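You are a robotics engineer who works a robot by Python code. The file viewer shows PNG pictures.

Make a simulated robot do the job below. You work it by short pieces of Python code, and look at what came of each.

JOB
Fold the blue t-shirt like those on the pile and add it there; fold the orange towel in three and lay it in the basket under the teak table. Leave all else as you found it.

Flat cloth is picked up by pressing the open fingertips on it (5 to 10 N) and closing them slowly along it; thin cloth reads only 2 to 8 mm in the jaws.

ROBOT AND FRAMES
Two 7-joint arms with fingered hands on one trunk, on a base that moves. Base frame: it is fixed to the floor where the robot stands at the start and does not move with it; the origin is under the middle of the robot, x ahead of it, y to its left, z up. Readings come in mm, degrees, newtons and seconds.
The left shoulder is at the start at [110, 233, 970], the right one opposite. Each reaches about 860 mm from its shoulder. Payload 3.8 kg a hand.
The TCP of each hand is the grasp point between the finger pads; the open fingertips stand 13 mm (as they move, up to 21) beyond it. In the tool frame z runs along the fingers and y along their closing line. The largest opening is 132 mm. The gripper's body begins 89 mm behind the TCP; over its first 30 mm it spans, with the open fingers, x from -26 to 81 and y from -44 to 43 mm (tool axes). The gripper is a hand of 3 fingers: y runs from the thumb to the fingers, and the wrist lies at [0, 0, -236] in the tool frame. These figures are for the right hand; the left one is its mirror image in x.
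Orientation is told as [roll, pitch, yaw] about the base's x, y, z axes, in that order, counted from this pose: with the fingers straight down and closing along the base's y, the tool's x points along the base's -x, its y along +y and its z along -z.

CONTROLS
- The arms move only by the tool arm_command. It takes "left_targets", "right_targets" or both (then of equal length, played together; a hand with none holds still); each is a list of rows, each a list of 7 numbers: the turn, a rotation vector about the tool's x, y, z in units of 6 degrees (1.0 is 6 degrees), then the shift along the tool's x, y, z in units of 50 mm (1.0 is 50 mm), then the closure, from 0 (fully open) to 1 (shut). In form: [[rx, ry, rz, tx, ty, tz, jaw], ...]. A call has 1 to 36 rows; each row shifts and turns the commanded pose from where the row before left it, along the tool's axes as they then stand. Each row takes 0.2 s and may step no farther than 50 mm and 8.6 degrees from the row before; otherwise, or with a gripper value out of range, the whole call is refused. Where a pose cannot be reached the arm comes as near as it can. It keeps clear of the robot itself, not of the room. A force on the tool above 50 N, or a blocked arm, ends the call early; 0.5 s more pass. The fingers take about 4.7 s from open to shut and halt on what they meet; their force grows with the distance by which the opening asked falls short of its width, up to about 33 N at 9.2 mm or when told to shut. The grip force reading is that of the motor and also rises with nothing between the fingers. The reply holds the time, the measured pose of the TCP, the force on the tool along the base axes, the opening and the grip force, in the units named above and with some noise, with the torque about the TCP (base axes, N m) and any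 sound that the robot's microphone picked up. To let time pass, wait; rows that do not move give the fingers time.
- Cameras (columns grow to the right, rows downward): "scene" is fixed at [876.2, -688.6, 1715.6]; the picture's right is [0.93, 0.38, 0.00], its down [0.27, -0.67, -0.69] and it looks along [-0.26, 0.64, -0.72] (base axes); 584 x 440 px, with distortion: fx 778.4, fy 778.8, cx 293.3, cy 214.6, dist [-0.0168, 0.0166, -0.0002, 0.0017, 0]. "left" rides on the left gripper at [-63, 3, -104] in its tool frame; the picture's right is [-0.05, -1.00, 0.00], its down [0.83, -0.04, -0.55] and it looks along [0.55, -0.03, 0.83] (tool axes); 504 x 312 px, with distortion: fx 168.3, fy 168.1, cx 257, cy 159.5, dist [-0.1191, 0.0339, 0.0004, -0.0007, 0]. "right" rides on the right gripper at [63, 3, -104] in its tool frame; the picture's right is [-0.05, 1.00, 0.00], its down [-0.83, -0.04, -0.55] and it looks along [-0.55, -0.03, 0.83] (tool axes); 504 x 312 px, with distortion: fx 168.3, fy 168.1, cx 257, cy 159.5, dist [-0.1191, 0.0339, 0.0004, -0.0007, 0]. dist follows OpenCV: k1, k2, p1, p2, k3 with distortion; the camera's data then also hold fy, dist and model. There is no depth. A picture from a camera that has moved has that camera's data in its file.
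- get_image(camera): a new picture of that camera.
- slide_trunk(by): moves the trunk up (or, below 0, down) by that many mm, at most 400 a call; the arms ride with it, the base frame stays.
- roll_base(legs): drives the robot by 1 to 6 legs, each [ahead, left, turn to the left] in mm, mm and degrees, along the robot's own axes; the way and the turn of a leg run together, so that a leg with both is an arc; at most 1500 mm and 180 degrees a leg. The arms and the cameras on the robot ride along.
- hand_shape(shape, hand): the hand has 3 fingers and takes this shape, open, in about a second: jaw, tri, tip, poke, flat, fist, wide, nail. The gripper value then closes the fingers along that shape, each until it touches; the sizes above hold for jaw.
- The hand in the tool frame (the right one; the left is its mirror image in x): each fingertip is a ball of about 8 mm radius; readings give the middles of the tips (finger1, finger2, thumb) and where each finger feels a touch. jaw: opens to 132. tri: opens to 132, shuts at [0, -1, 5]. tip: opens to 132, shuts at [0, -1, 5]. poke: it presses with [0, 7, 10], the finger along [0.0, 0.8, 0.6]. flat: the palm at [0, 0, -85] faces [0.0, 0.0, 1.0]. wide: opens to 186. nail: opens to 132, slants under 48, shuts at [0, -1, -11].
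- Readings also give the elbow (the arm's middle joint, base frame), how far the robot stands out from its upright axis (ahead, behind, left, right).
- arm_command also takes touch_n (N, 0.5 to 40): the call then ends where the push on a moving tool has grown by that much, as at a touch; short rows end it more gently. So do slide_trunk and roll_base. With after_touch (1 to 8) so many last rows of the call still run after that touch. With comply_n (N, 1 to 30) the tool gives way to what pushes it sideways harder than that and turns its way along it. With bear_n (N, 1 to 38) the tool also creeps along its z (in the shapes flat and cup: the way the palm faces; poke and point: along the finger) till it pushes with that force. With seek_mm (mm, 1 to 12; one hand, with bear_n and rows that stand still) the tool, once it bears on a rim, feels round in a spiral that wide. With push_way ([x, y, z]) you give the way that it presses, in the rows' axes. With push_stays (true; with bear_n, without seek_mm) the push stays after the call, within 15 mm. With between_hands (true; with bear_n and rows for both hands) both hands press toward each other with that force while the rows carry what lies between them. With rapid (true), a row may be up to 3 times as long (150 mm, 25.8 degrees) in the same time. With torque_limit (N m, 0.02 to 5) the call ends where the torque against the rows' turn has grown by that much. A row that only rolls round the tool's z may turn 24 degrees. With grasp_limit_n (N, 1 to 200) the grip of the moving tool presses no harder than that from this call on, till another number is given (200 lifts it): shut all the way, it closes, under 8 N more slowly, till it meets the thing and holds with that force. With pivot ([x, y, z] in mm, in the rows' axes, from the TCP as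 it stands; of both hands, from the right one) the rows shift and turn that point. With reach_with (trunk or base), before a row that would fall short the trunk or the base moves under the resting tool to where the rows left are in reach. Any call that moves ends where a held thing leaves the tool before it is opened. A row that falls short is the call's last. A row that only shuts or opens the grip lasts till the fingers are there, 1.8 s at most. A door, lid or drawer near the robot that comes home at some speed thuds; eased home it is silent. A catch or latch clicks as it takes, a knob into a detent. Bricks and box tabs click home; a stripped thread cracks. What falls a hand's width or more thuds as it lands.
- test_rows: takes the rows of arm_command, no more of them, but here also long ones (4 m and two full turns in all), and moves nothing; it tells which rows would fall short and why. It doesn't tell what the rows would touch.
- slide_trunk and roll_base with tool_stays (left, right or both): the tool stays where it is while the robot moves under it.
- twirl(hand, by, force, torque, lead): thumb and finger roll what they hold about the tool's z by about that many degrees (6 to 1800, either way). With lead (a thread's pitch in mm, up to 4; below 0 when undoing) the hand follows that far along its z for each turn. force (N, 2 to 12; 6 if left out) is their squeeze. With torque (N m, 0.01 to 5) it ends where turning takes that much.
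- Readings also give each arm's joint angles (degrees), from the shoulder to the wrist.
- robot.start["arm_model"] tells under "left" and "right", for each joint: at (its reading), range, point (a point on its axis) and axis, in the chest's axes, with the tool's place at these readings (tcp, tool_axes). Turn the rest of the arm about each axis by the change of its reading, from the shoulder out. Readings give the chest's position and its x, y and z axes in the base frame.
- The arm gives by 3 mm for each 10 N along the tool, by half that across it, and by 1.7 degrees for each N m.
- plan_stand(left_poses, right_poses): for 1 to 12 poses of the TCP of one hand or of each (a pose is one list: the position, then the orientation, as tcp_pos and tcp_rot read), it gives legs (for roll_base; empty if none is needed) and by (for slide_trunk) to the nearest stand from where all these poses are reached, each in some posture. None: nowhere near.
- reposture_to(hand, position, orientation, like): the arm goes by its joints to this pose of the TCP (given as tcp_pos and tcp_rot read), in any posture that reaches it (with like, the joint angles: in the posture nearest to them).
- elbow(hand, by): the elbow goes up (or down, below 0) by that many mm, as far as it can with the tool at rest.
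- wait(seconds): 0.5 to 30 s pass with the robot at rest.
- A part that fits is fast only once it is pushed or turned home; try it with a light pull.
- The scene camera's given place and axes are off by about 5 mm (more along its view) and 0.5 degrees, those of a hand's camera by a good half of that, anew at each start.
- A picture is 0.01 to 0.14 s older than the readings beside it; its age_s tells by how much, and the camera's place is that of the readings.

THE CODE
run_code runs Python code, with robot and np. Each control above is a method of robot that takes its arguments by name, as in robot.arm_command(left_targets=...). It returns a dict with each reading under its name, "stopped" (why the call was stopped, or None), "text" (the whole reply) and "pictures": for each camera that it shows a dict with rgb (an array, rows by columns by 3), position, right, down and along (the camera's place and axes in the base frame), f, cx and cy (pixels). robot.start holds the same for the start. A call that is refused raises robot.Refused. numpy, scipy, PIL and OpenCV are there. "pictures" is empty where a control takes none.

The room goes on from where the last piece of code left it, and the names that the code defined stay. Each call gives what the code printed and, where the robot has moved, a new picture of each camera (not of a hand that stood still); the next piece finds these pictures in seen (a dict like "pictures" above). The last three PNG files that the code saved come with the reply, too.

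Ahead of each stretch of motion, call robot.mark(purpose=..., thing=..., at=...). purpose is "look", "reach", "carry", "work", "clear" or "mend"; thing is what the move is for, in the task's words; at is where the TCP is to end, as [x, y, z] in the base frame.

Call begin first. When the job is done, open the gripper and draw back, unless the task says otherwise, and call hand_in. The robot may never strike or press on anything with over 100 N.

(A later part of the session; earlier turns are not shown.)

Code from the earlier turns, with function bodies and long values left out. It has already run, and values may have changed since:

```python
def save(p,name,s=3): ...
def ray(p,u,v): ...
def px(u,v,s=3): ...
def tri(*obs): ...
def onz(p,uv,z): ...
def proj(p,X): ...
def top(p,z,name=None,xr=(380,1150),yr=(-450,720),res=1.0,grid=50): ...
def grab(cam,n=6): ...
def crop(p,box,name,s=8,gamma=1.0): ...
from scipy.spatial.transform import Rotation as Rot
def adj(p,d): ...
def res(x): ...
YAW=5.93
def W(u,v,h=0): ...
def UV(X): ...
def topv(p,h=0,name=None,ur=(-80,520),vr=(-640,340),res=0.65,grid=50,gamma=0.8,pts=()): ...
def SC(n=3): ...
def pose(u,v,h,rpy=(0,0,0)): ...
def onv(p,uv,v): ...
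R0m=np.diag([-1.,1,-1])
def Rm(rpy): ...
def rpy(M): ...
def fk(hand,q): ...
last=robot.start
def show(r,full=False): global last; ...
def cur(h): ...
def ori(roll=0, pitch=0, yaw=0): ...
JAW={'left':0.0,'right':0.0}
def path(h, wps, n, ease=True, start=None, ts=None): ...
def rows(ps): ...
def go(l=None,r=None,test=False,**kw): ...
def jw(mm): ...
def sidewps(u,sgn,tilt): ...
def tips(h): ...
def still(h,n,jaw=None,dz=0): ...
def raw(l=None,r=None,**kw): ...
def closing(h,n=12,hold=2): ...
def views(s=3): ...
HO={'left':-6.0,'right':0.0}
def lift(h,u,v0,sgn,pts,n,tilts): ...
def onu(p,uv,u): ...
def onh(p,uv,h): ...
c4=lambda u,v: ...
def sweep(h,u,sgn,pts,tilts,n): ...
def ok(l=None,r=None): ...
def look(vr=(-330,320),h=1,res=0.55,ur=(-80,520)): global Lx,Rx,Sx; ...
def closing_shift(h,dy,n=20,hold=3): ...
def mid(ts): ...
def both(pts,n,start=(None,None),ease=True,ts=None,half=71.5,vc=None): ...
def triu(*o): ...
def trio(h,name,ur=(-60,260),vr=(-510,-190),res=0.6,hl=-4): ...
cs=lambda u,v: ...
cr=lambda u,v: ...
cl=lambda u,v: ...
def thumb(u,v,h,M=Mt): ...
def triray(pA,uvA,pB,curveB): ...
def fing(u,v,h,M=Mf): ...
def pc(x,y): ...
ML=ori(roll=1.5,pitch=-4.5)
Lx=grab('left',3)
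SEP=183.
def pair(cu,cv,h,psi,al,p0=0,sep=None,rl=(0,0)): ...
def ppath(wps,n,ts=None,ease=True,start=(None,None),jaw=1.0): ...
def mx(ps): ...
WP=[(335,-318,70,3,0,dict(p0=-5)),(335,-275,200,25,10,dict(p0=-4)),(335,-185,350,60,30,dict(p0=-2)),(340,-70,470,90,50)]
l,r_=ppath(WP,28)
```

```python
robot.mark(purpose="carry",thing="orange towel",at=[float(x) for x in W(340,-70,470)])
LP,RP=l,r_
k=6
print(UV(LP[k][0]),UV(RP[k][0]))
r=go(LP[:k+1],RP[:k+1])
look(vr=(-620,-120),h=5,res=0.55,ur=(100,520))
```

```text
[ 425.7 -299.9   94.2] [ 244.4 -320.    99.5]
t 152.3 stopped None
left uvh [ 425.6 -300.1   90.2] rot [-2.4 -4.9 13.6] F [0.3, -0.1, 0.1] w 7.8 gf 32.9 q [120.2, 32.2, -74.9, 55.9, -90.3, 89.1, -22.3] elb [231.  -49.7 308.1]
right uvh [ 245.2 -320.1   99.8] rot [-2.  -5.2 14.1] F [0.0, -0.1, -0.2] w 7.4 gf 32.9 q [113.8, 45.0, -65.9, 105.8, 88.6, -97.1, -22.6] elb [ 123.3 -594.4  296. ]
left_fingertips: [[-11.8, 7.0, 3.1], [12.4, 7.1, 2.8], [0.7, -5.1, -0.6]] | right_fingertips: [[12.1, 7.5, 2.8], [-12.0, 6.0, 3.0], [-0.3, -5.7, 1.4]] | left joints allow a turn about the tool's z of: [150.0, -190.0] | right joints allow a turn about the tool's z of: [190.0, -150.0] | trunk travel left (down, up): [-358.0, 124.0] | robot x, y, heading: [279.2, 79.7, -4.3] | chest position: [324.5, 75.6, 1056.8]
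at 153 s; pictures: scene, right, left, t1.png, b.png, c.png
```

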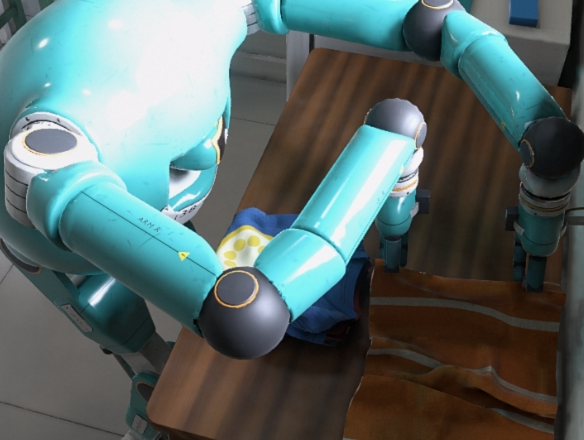

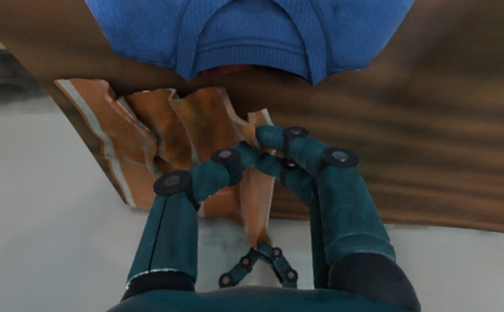

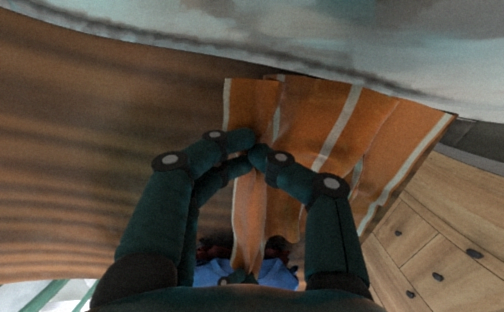

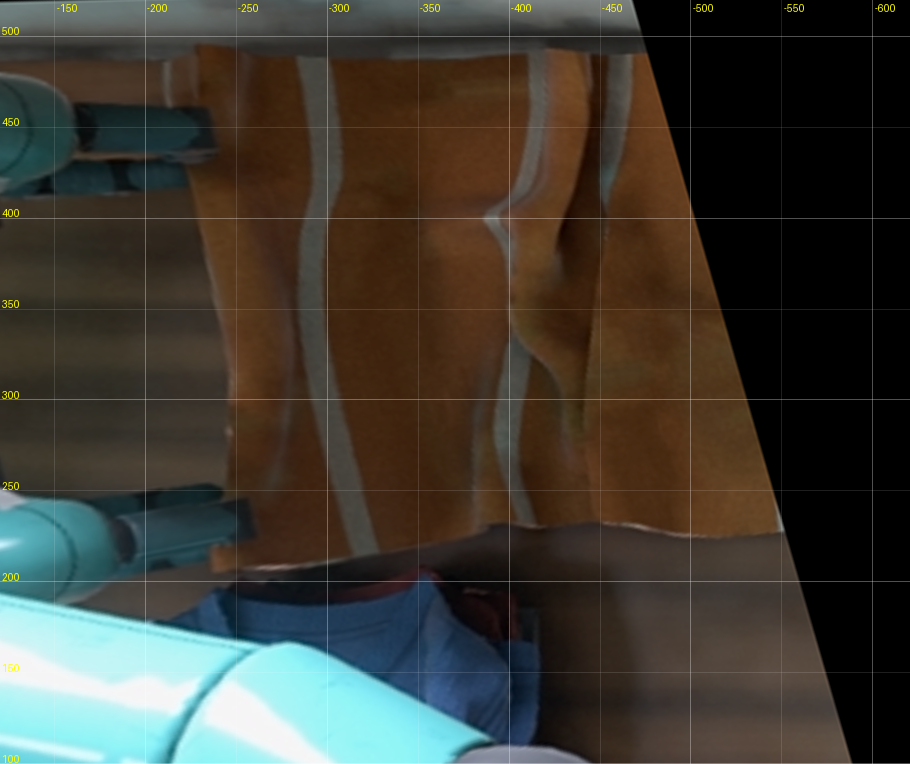

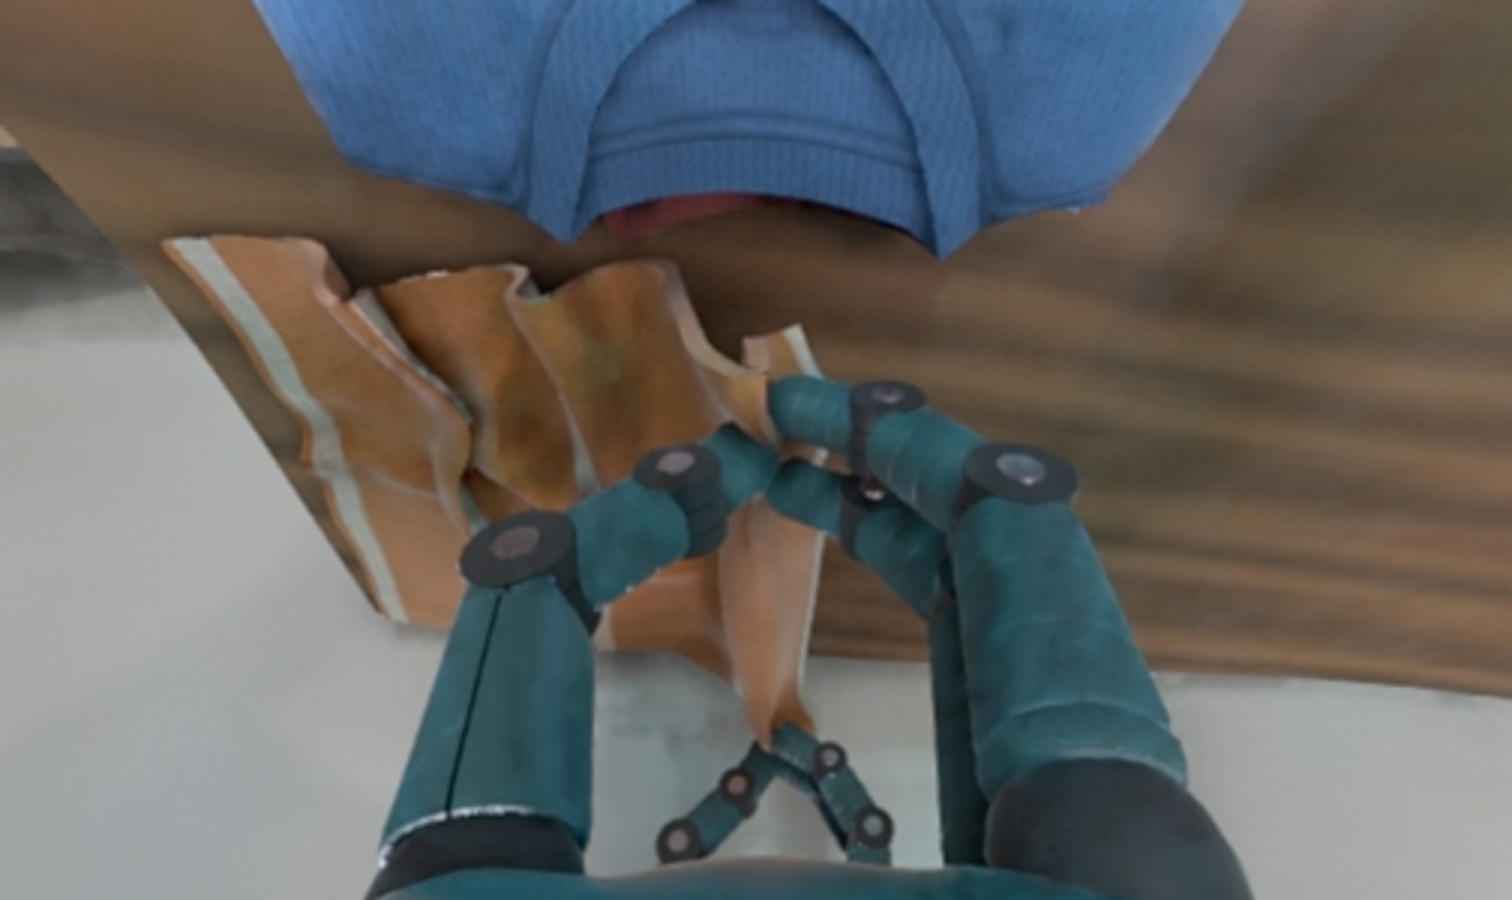

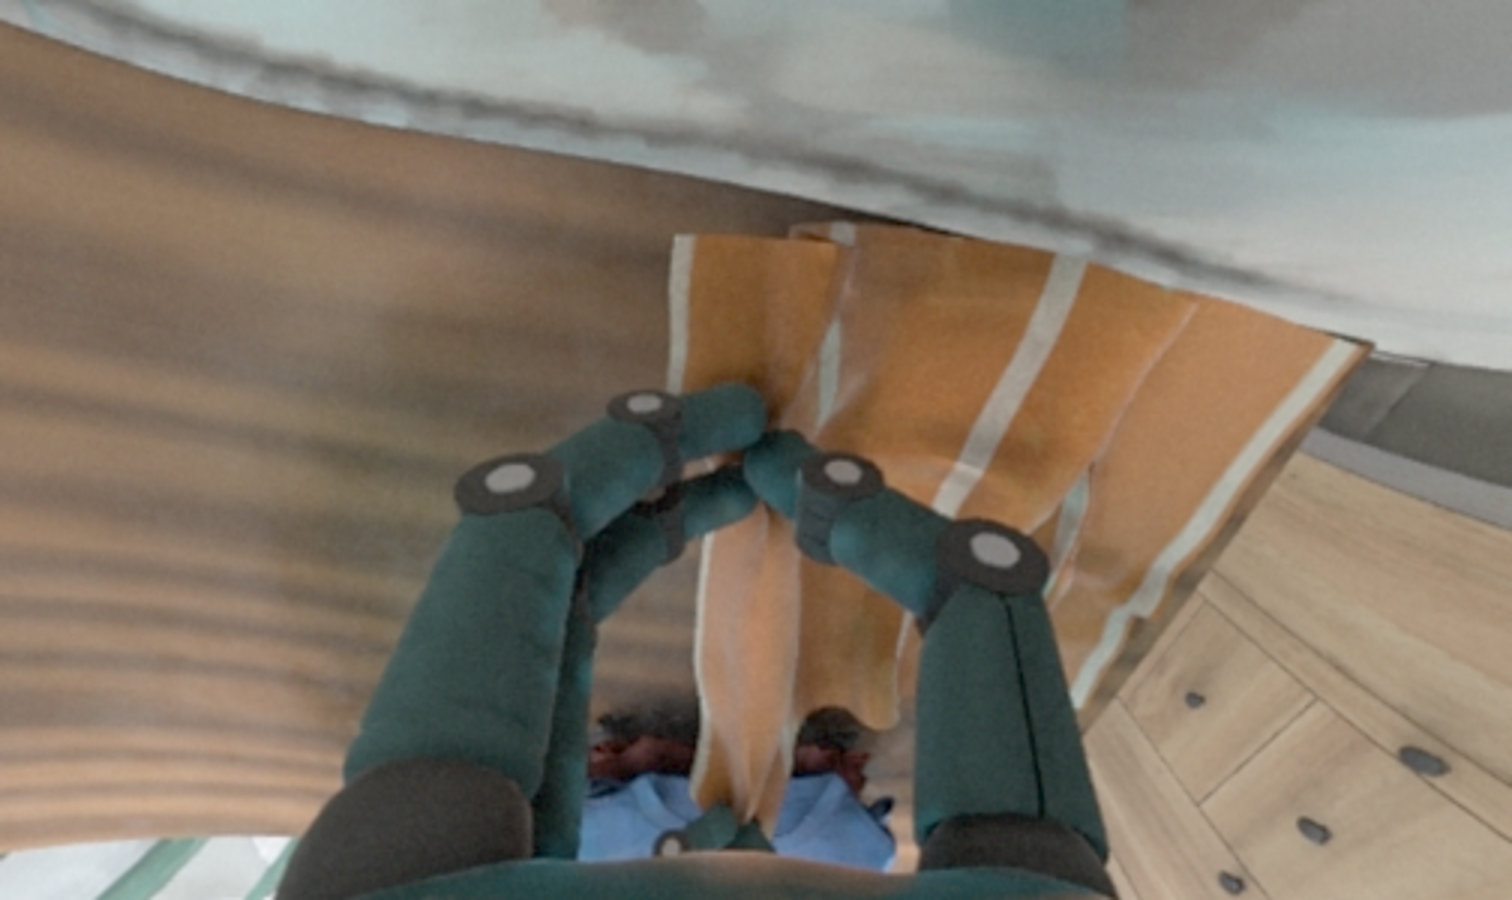

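```python
l,r_=ppath(WP[1:],22)
print(mx(l),mx(r_))
if ok(l,r_): r=go(l,r_)
Sx=SC();Rx=grab('right',3);Lx=grab('left',3)
crop(Sx,(0,0,584,440),'a.png',2,0.7);crop(Rx,(0,0,504,312),'b.png',3,0.7);crop(Lx,(0,0,504,312),'c.png',3,0.6)
```

```text
(5.7, 29.9) (5.7, 24.2)
t 157.5 stopped None
left uvh [337.1  21.  464.1] rot [-50.3   0.   96.1] F [-0.3, -0.4, -0.6] w 7.4 gf 32.6 q [140.0, 91.9, -52.9, 109.1, -96.4, 105.2, 54.4] elb [ 90.  237.5 420.1]
right uvh [ 340.8 -160.2  469.5] rot [-49.7   0.   95.7] F [-0.6, -0.2, -0.5] w 7.0 gf 33.2 q [159.8, 24.8, -71.6, 65.5, 79.5, -91.8, -114.1] elb [  67.1 -419.8  507.1]
left_fingertips: [[-11.4, 5.6, 3.0], [12.4, 7.1, 2.8], [0.7, -5.1, -0.6]] | right_fingertips: [[11.9, 7.5, 2.7], [-11.8, 4.8, 3.1], [-0.3, -5.7, 1.4]] | left joints allow a turn about the tool's z of: [220.0, -120.0] | right joints allow a turn about the tool's z of: [290.0, -50.0] | trunk travel left (down, up): [-358.0, 124.0] | robot x, y, heading: [279.2, 79.7, -4.3] | chest position: [324.3, 76.0, 1057.0]
at 158 s; pictures: scene, right, left, a.png, b.png, c.png
```

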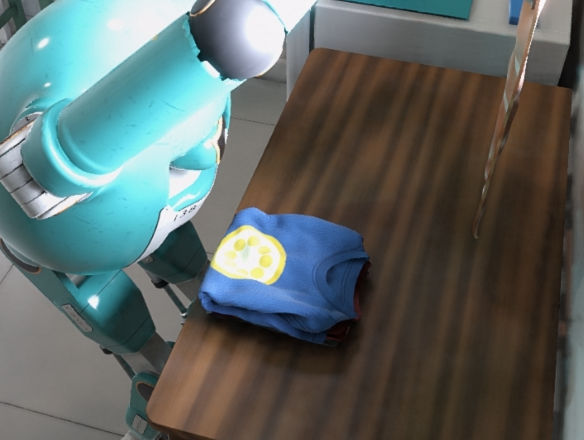

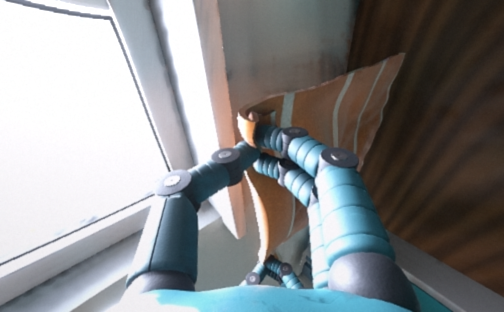

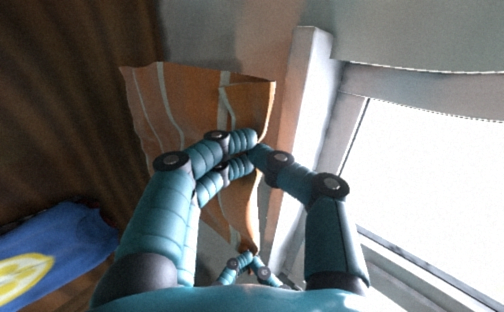

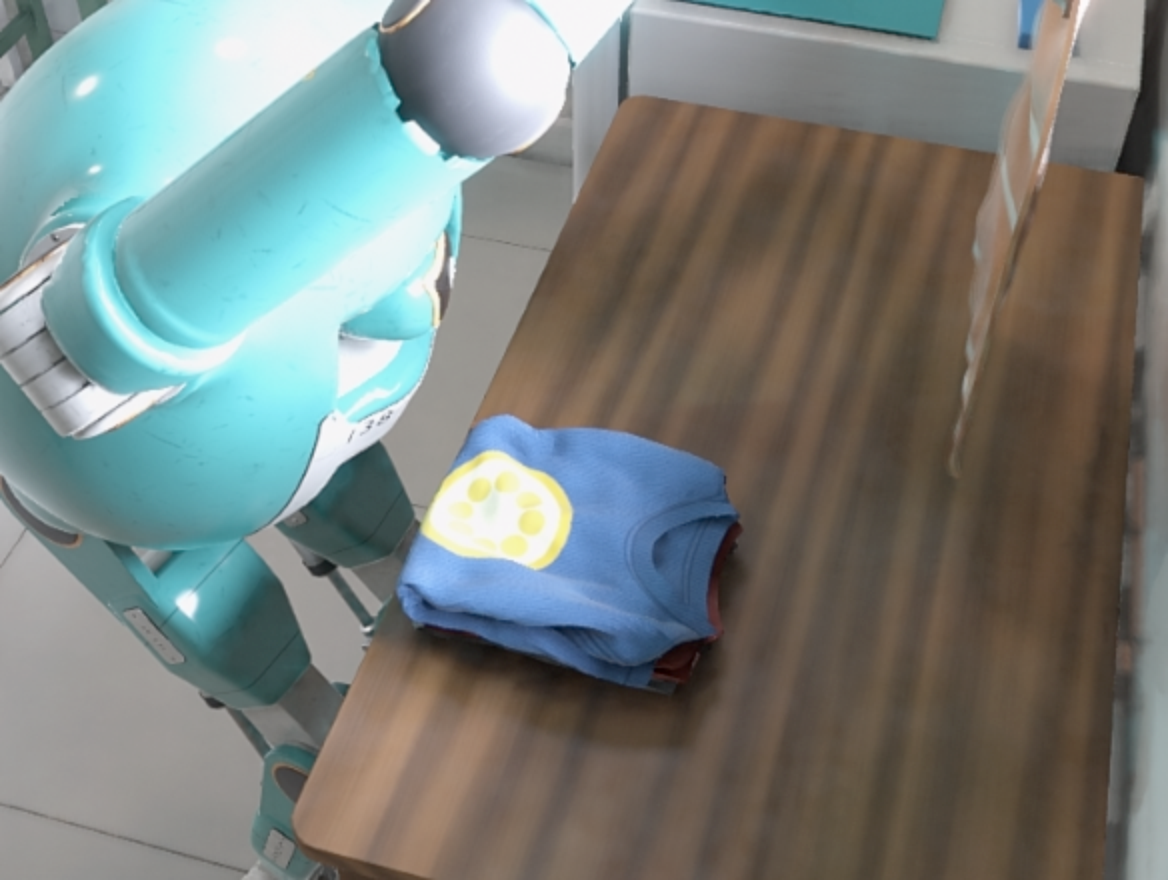

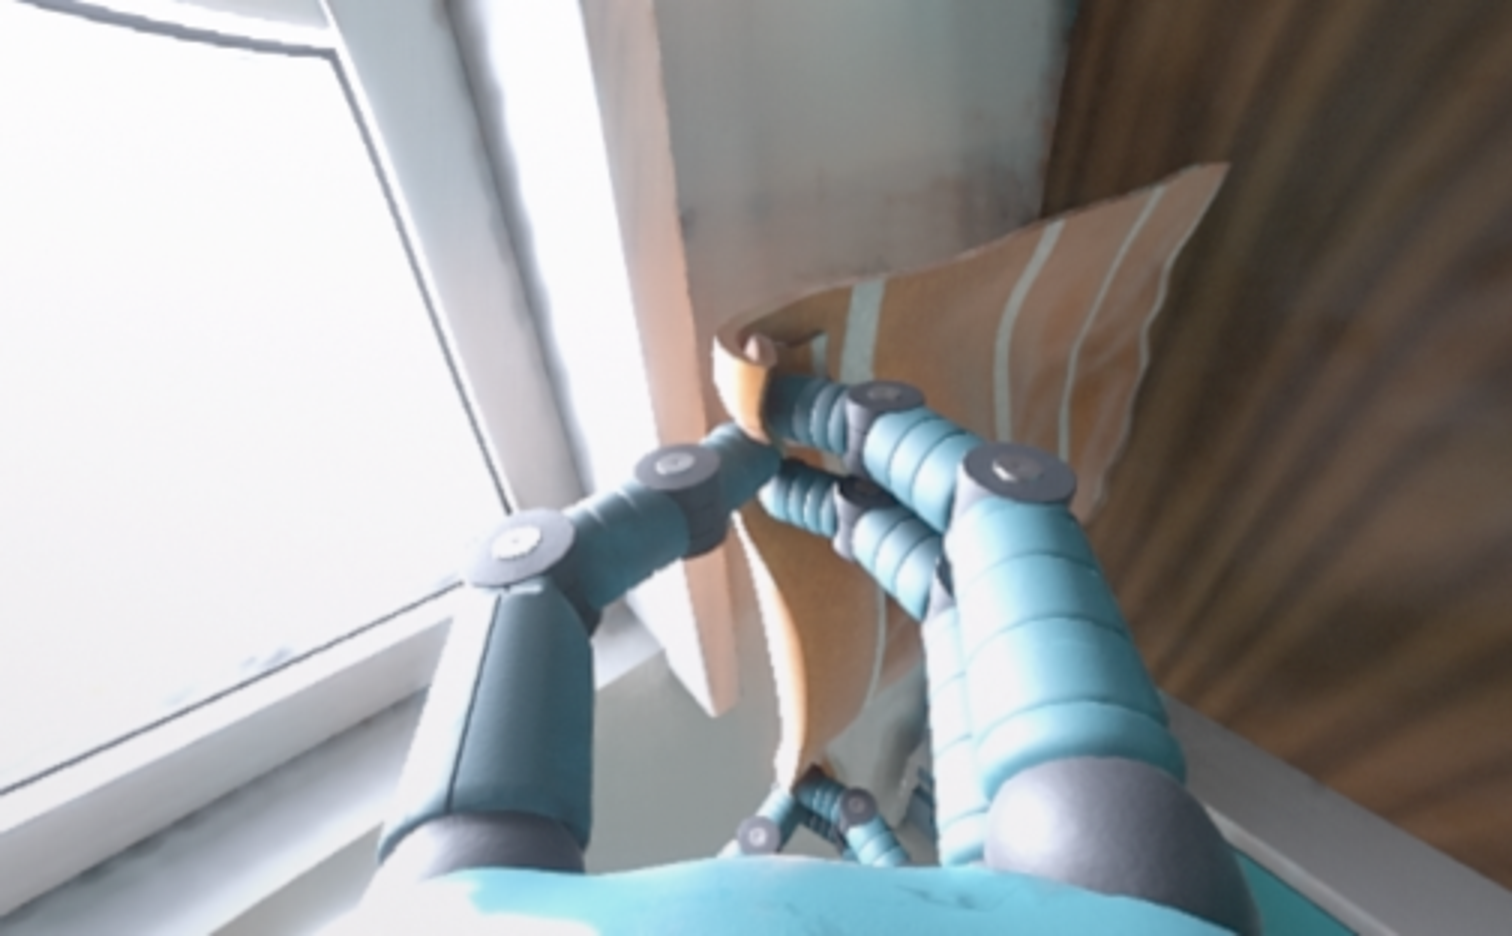

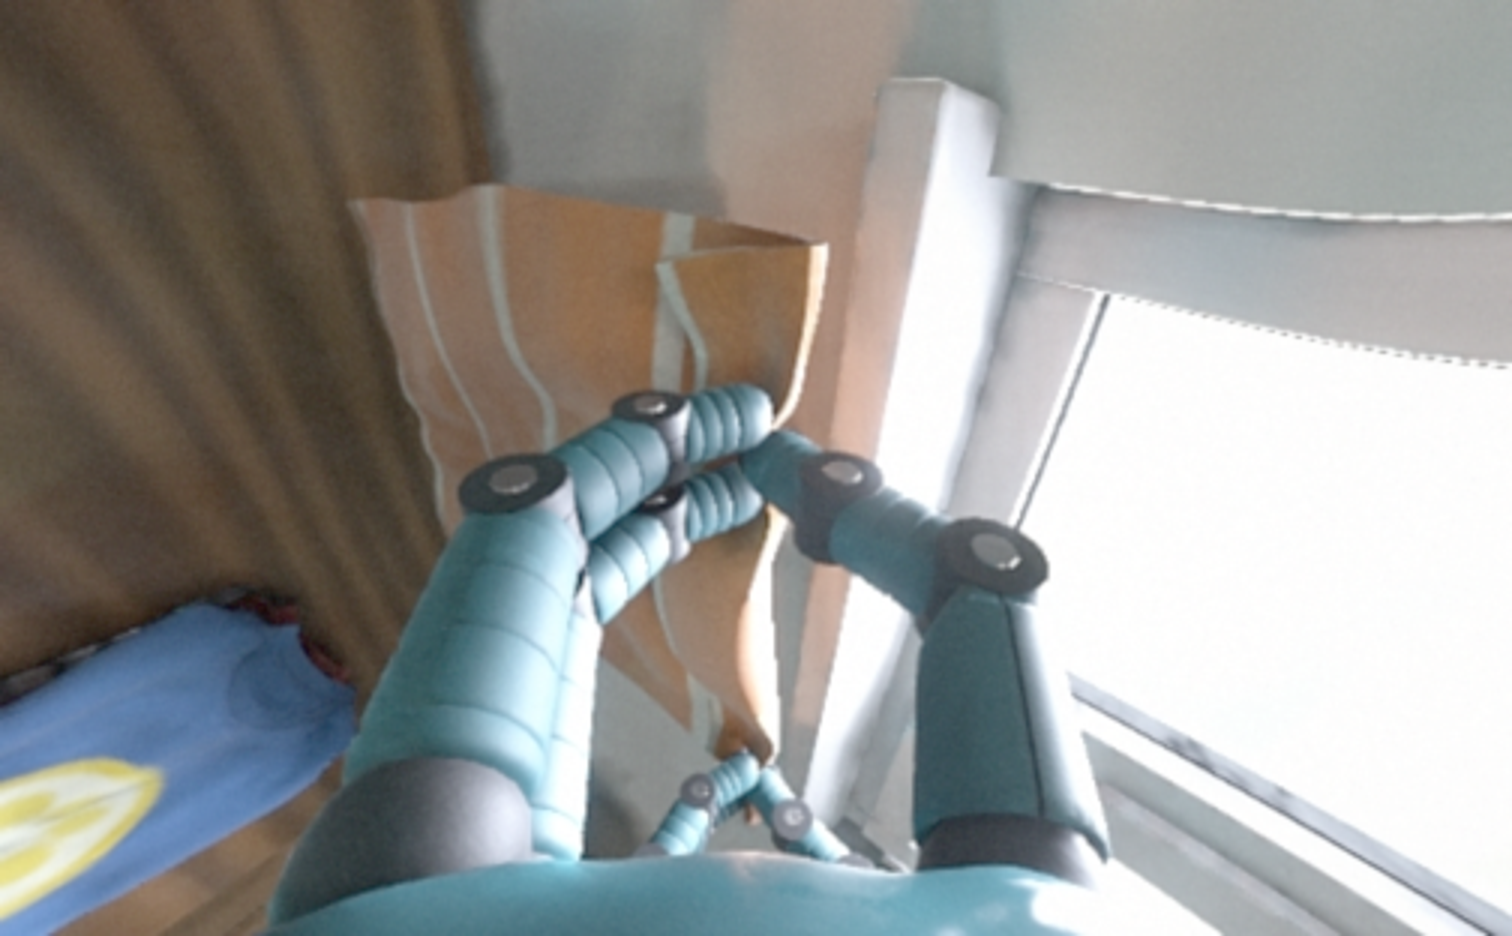

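```python
X,e=tri((Sx,px(955,477,2)),(Rx,px(1228,164)));print('right tail corner',UV(X),e)
print('left tail corner on u', [np.round(onu(Lx,px(352,201),u_)) for u_ in (340,350,360)])
for a,b in (((715,716),(945,80)),((738,700),(880,85))):
    X,e=tri((Rx,px(*a)),(Lx,px(*b)));print('sill',UV(X),e)
print([np.round(onu(Rx,px(*q),350)) for q in ((868,280),(1055,222),(1160,187),(1228,164))])
print([np.round(onu(Lx,px(*q),350)) for q in ((680,214),(485,186),(408,203),(352,201))])
print('flap corner',np.round(onu(Lx,px(660,262),340)),np.round(onu(Rx,px(820,332),345)))
```

```text
right tail corner [ 346.1 -214.1   70. ] [4.5, 4.5]
left tail corner on u [array([340.,  58., 139.]), array([350.,  55.,  92.]), array([360.,  52.,  46.])]
sill [448.  110.6 446.8] [4.4, 4.4]
sill [444.9 108.7 426. ] [6.0, 6.0]
[array([ 350., -193.,  426.]), array([ 350., -198.,  311.]), array([ 350., -206.,  176.]), array([ 350., -214.,   23.])]
[array([350.,  69., 420.]), array([350.,  71., 305.]), array([350.,  60., 206.]), array([350.,  55.,  92.])]
flap corner [340.  58. 423.] [ 345. -185.  449.]
at 158 s; pictures: none, as the robot has not moved
```

```python
robot.mark(purpose="work",thing="orange towel",at=[float(x) for x in W(100,-55,162)])
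WP=[(362,-58,425,90,44),(345,-55,392,90,38),(290,-55,343,90,26),(200,-55,260,90,6),(100,-55,162,90,-10)]
l,r_=ppath(WP,26)
print(mx(l),mx(r_))
g=ok(l,r_);print(g)
WP2=[(85,-55,135,90,-12),(100,-55,100,90,-12),(140,-55,64,90,-8),(182,-55,36,90,-5)]
l2,r2=ppath(WP2,12,start=(l[-1],r_[-1]))
print(ok(l[::2]+l2[1:],r_[::2]+r2[1:]))
```

```text
(3.3, 20.4) (3.3, 20.4)
True
True
at 158 s; pictures: scene
```

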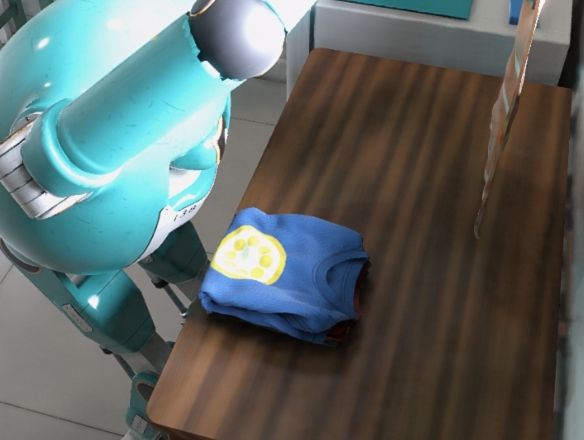

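```python
r=go(l,r_)
look(vr=(-300,200),h=3,res=0.55,ur=(-40,500))
```

```text
t 165.5 stopped None
left uvh [100.5  36.4 156.8] rot [10.  -0.2 95.8] F [0.1, 0.0, 0.1] w 7.0 gf 33.1 q [114.8, 113.9, -65.9, 142.6, -54.8, 94.0, 67.3] elb [  1.1 300.2 377. ]
right uvh [ 101.  -148.1  161.1] rot [ 9.5  0.1 96. ] F [0.1, -0.1, 0.1] w 6.4 gf 33.1 q [131.1, 21.7, -68.0, 98.1, 112.9, -94.6, -82.8] elb [ 144.7 -444.9  358. ]
left_fingertips: [[-11.4, 5.6, 3.0], [12.4, 7.1, 2.8], [0.2, -4.0, -0.2]] | right_fingertips: [[12.1, 7.2, 3.7], [-11.8, 4.8, 3.1], [-0.3, -5.7, 1.4]] | left joints allow a turn about the tool's z of: [240.0, -100.0] | right joints allow a turn about the tool's z of: [280.0, -90.0] | trunk travel left (down, up): [-358.0, 124.0] | robot x, y, heading: [279.2, 79.7, -4.3] | chest position: [324.3, 75.7, 1057.0]
at 166 s; pictures: scene, right, left, t1.png, b.png, c.png
```

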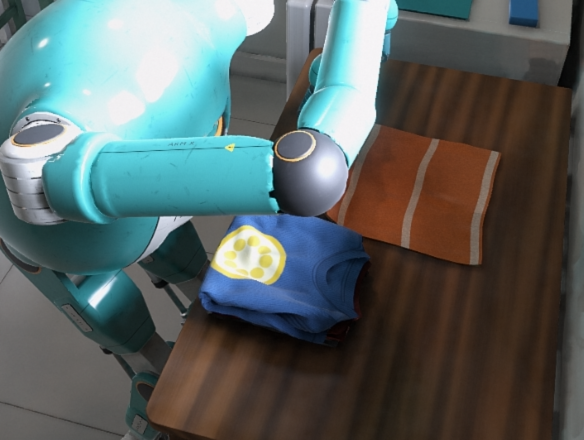

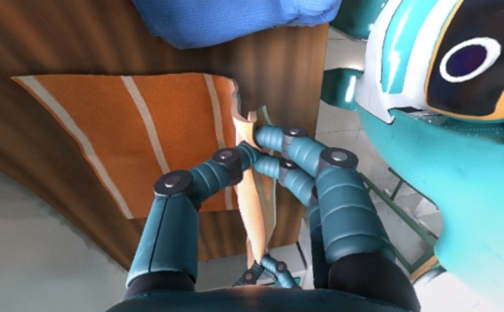

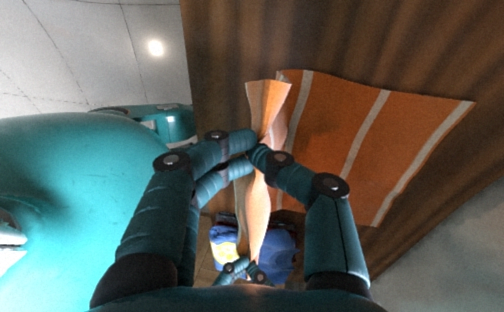

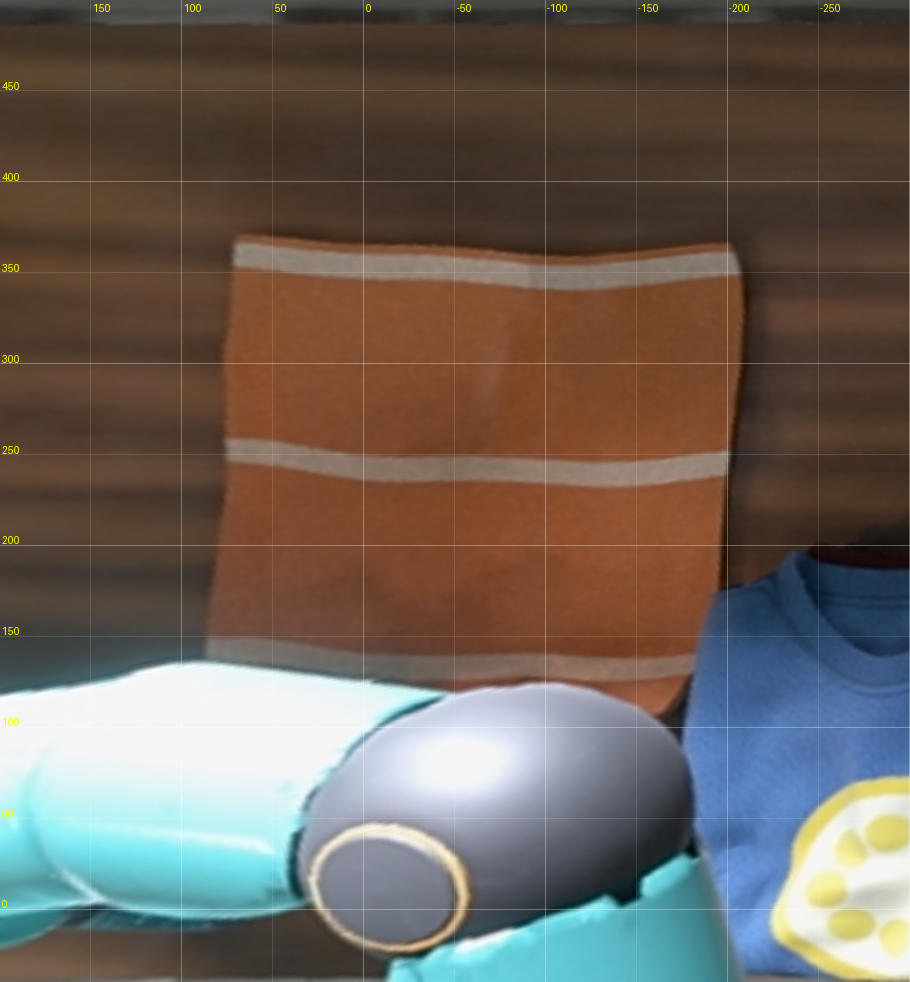

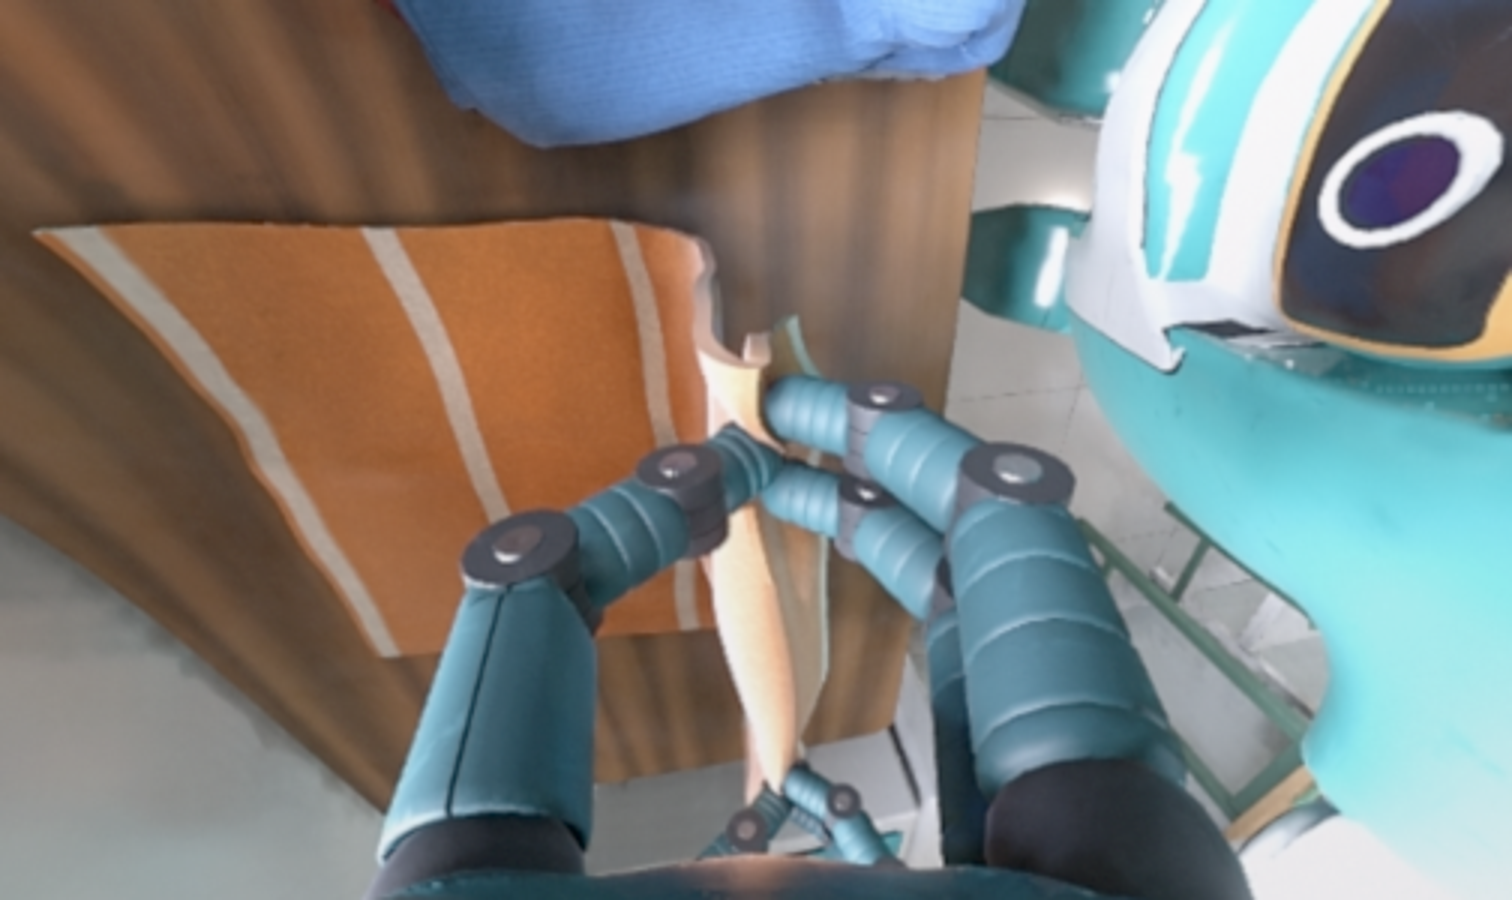

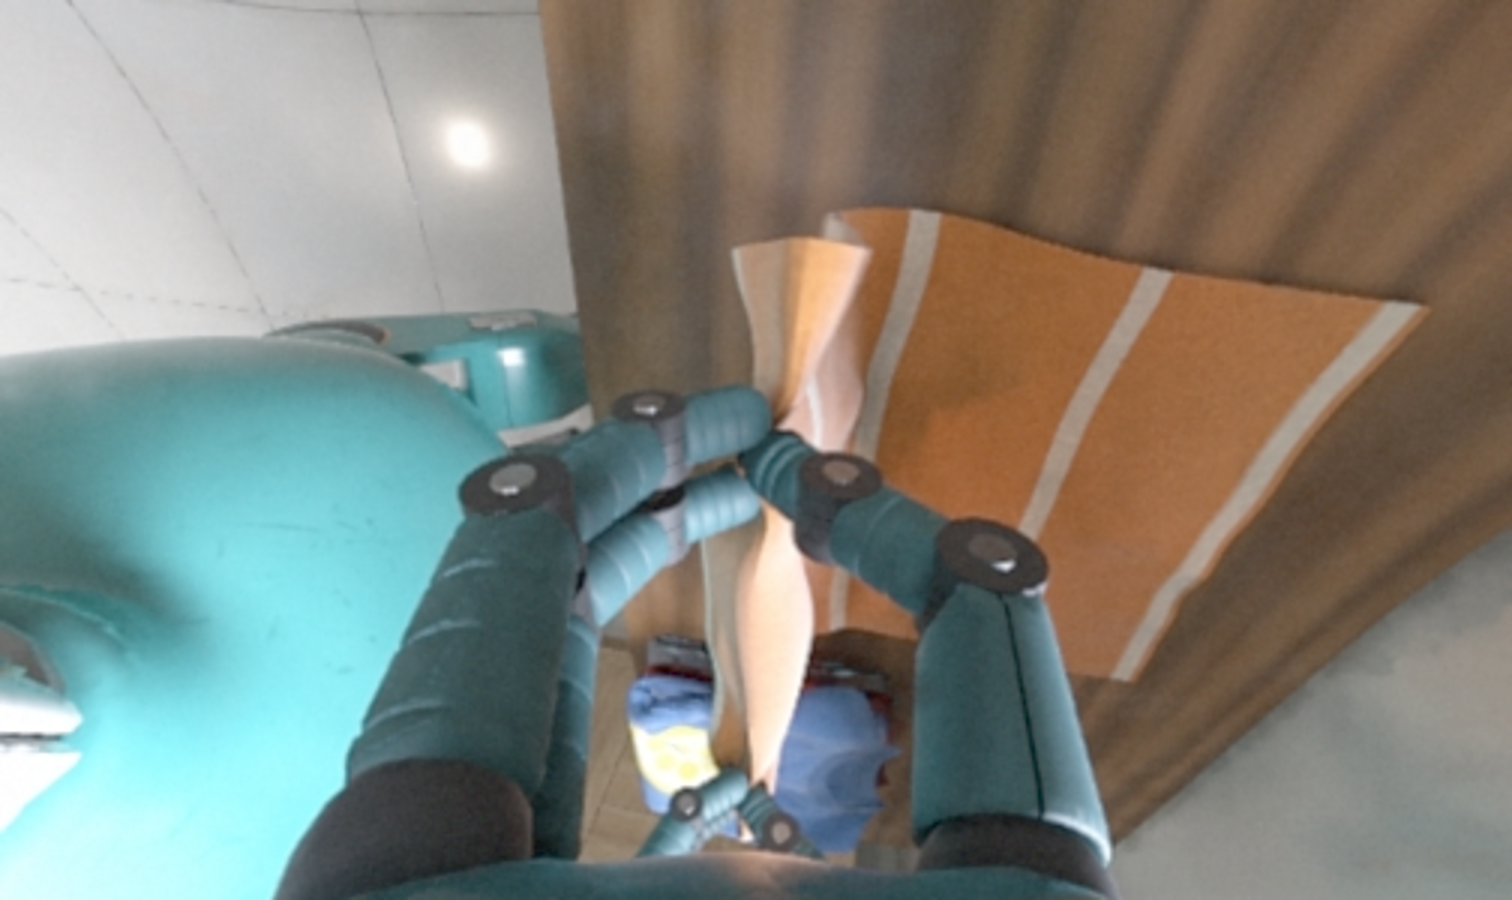

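```python
print('R edge',[np.round(onh(Rx,px(*q),3)) for q in ((35,233),(85,227),(378,228),(622,222),(690,238))])
print('L edge from R',[np.round(onh(Rx,px(*q),3)) for q in ((378,657),(688,630))])
print('L edge',[np.round(onh(Lx,px(*q),-3)) for q in ((1427,307),(1402,302),(1158,269),(925,210),(840,212))])
print('R edge from L',[np.round(onh(Lx,px(*q),-3)) for q in ((1138,681),(837,630))])
print('flap corners',[np.round(onh(Lx,px(733,248),h_)) for h_ in (110,120,130)],[np.round(onh(Rx,px(795,316),h_)) for h_ in (125,135,145)])
```

```text
R edge [array([ 376., -203.,    3.]), array([ 360., -206.,    3.]), array([ 252., -198.,    3.]), array([ 143., -189.,    3.]), array([ 113., -179.,    3.])]
L edge from R [array([381.,  75.,   3.]), array([152.,  92.,   3.])]
L edge [array([374.,  65.,  -3.]), array([364.,  67.,  -3.]), array([255.,  70.,  -3.]), array([142.,  83.,  -3.]), array([103.,  78.,  -3.])]
R edge from L [array([ 374., -216.,   -3.]), array([ 136., -208.,   -3.])]
flap corners [array([ 79.,  75., 110.]), array([ 82.,  77., 120.]), array([ 84.,  78., 130.])] [array([  88., -170.,  125.]), array([  90., -173.,  135.]), array([  92., -176.,  145.])]
at 166 s; pictures: none, as the robot has not moved
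```

```python
robot.mark(purpose="work",thing="orange towel",at=[float(x) for x in W(166,-70,28)])
WP2=[(88,-58,128,90,-12),(98,-63,93,89,-12),(131,-67,58,88,-8),(166,-70,29,87.5,-3)]
l,r_=ppath(WP2,13)
print(mx(l),mx(r_))
if ok(l,r_): r=go(l,r_)
look(vr=(-300,200),h=6,res=0.55,ur=(-40,500))
```

```text
(1.5, 16.7) (1.5, 16.0)
t 169.5 stopped None
left uvh [169.6  22.2  22.4] rot [ 3.   0.1 93.6] F [0.0, 0.3, 1.1] w 7.0 gf 33.0 q [50.8, 92.2, -22.1, 137.5, -87.6, 89.2, 69.1] elb [ 59.7 294.9 268. ]
right uvh [ 161.1 -161.9   28.6] rot [ 3.4  0.  93.5] F [-0.2, 0.0, 0.1] w 6.4 gf 32.9 q [120.8, 21.5, -80.4, 97.4, 95.0, -84.2, -86.3] elb [ 153.3 -459.8  292. ]
left_fingertips: [[-11.4, 5.6, 3.0], [12.4, 7.1, 2.8], [0.2, -4.0, -0.2]] | right_fingertips: [[12.1, 7.2, 3.7], [-11.8, 4.8, 3.1], [-0.3, -5.7, 1.4]] | left joints allow a turn about the tool's z of: [240.0, -100.0] | right joints allow a turn about the tool's z of: [260.0, -80.0] | trunk travel left (down, up): [-358.0, 124.0] | robot x, y, heading: [279.2, 79.7, -4.3] | chest position: [324.3, 75.8, 1056.9]
at 169 s; pictures: scene, right, left, t1.png, b.png, c.png
```

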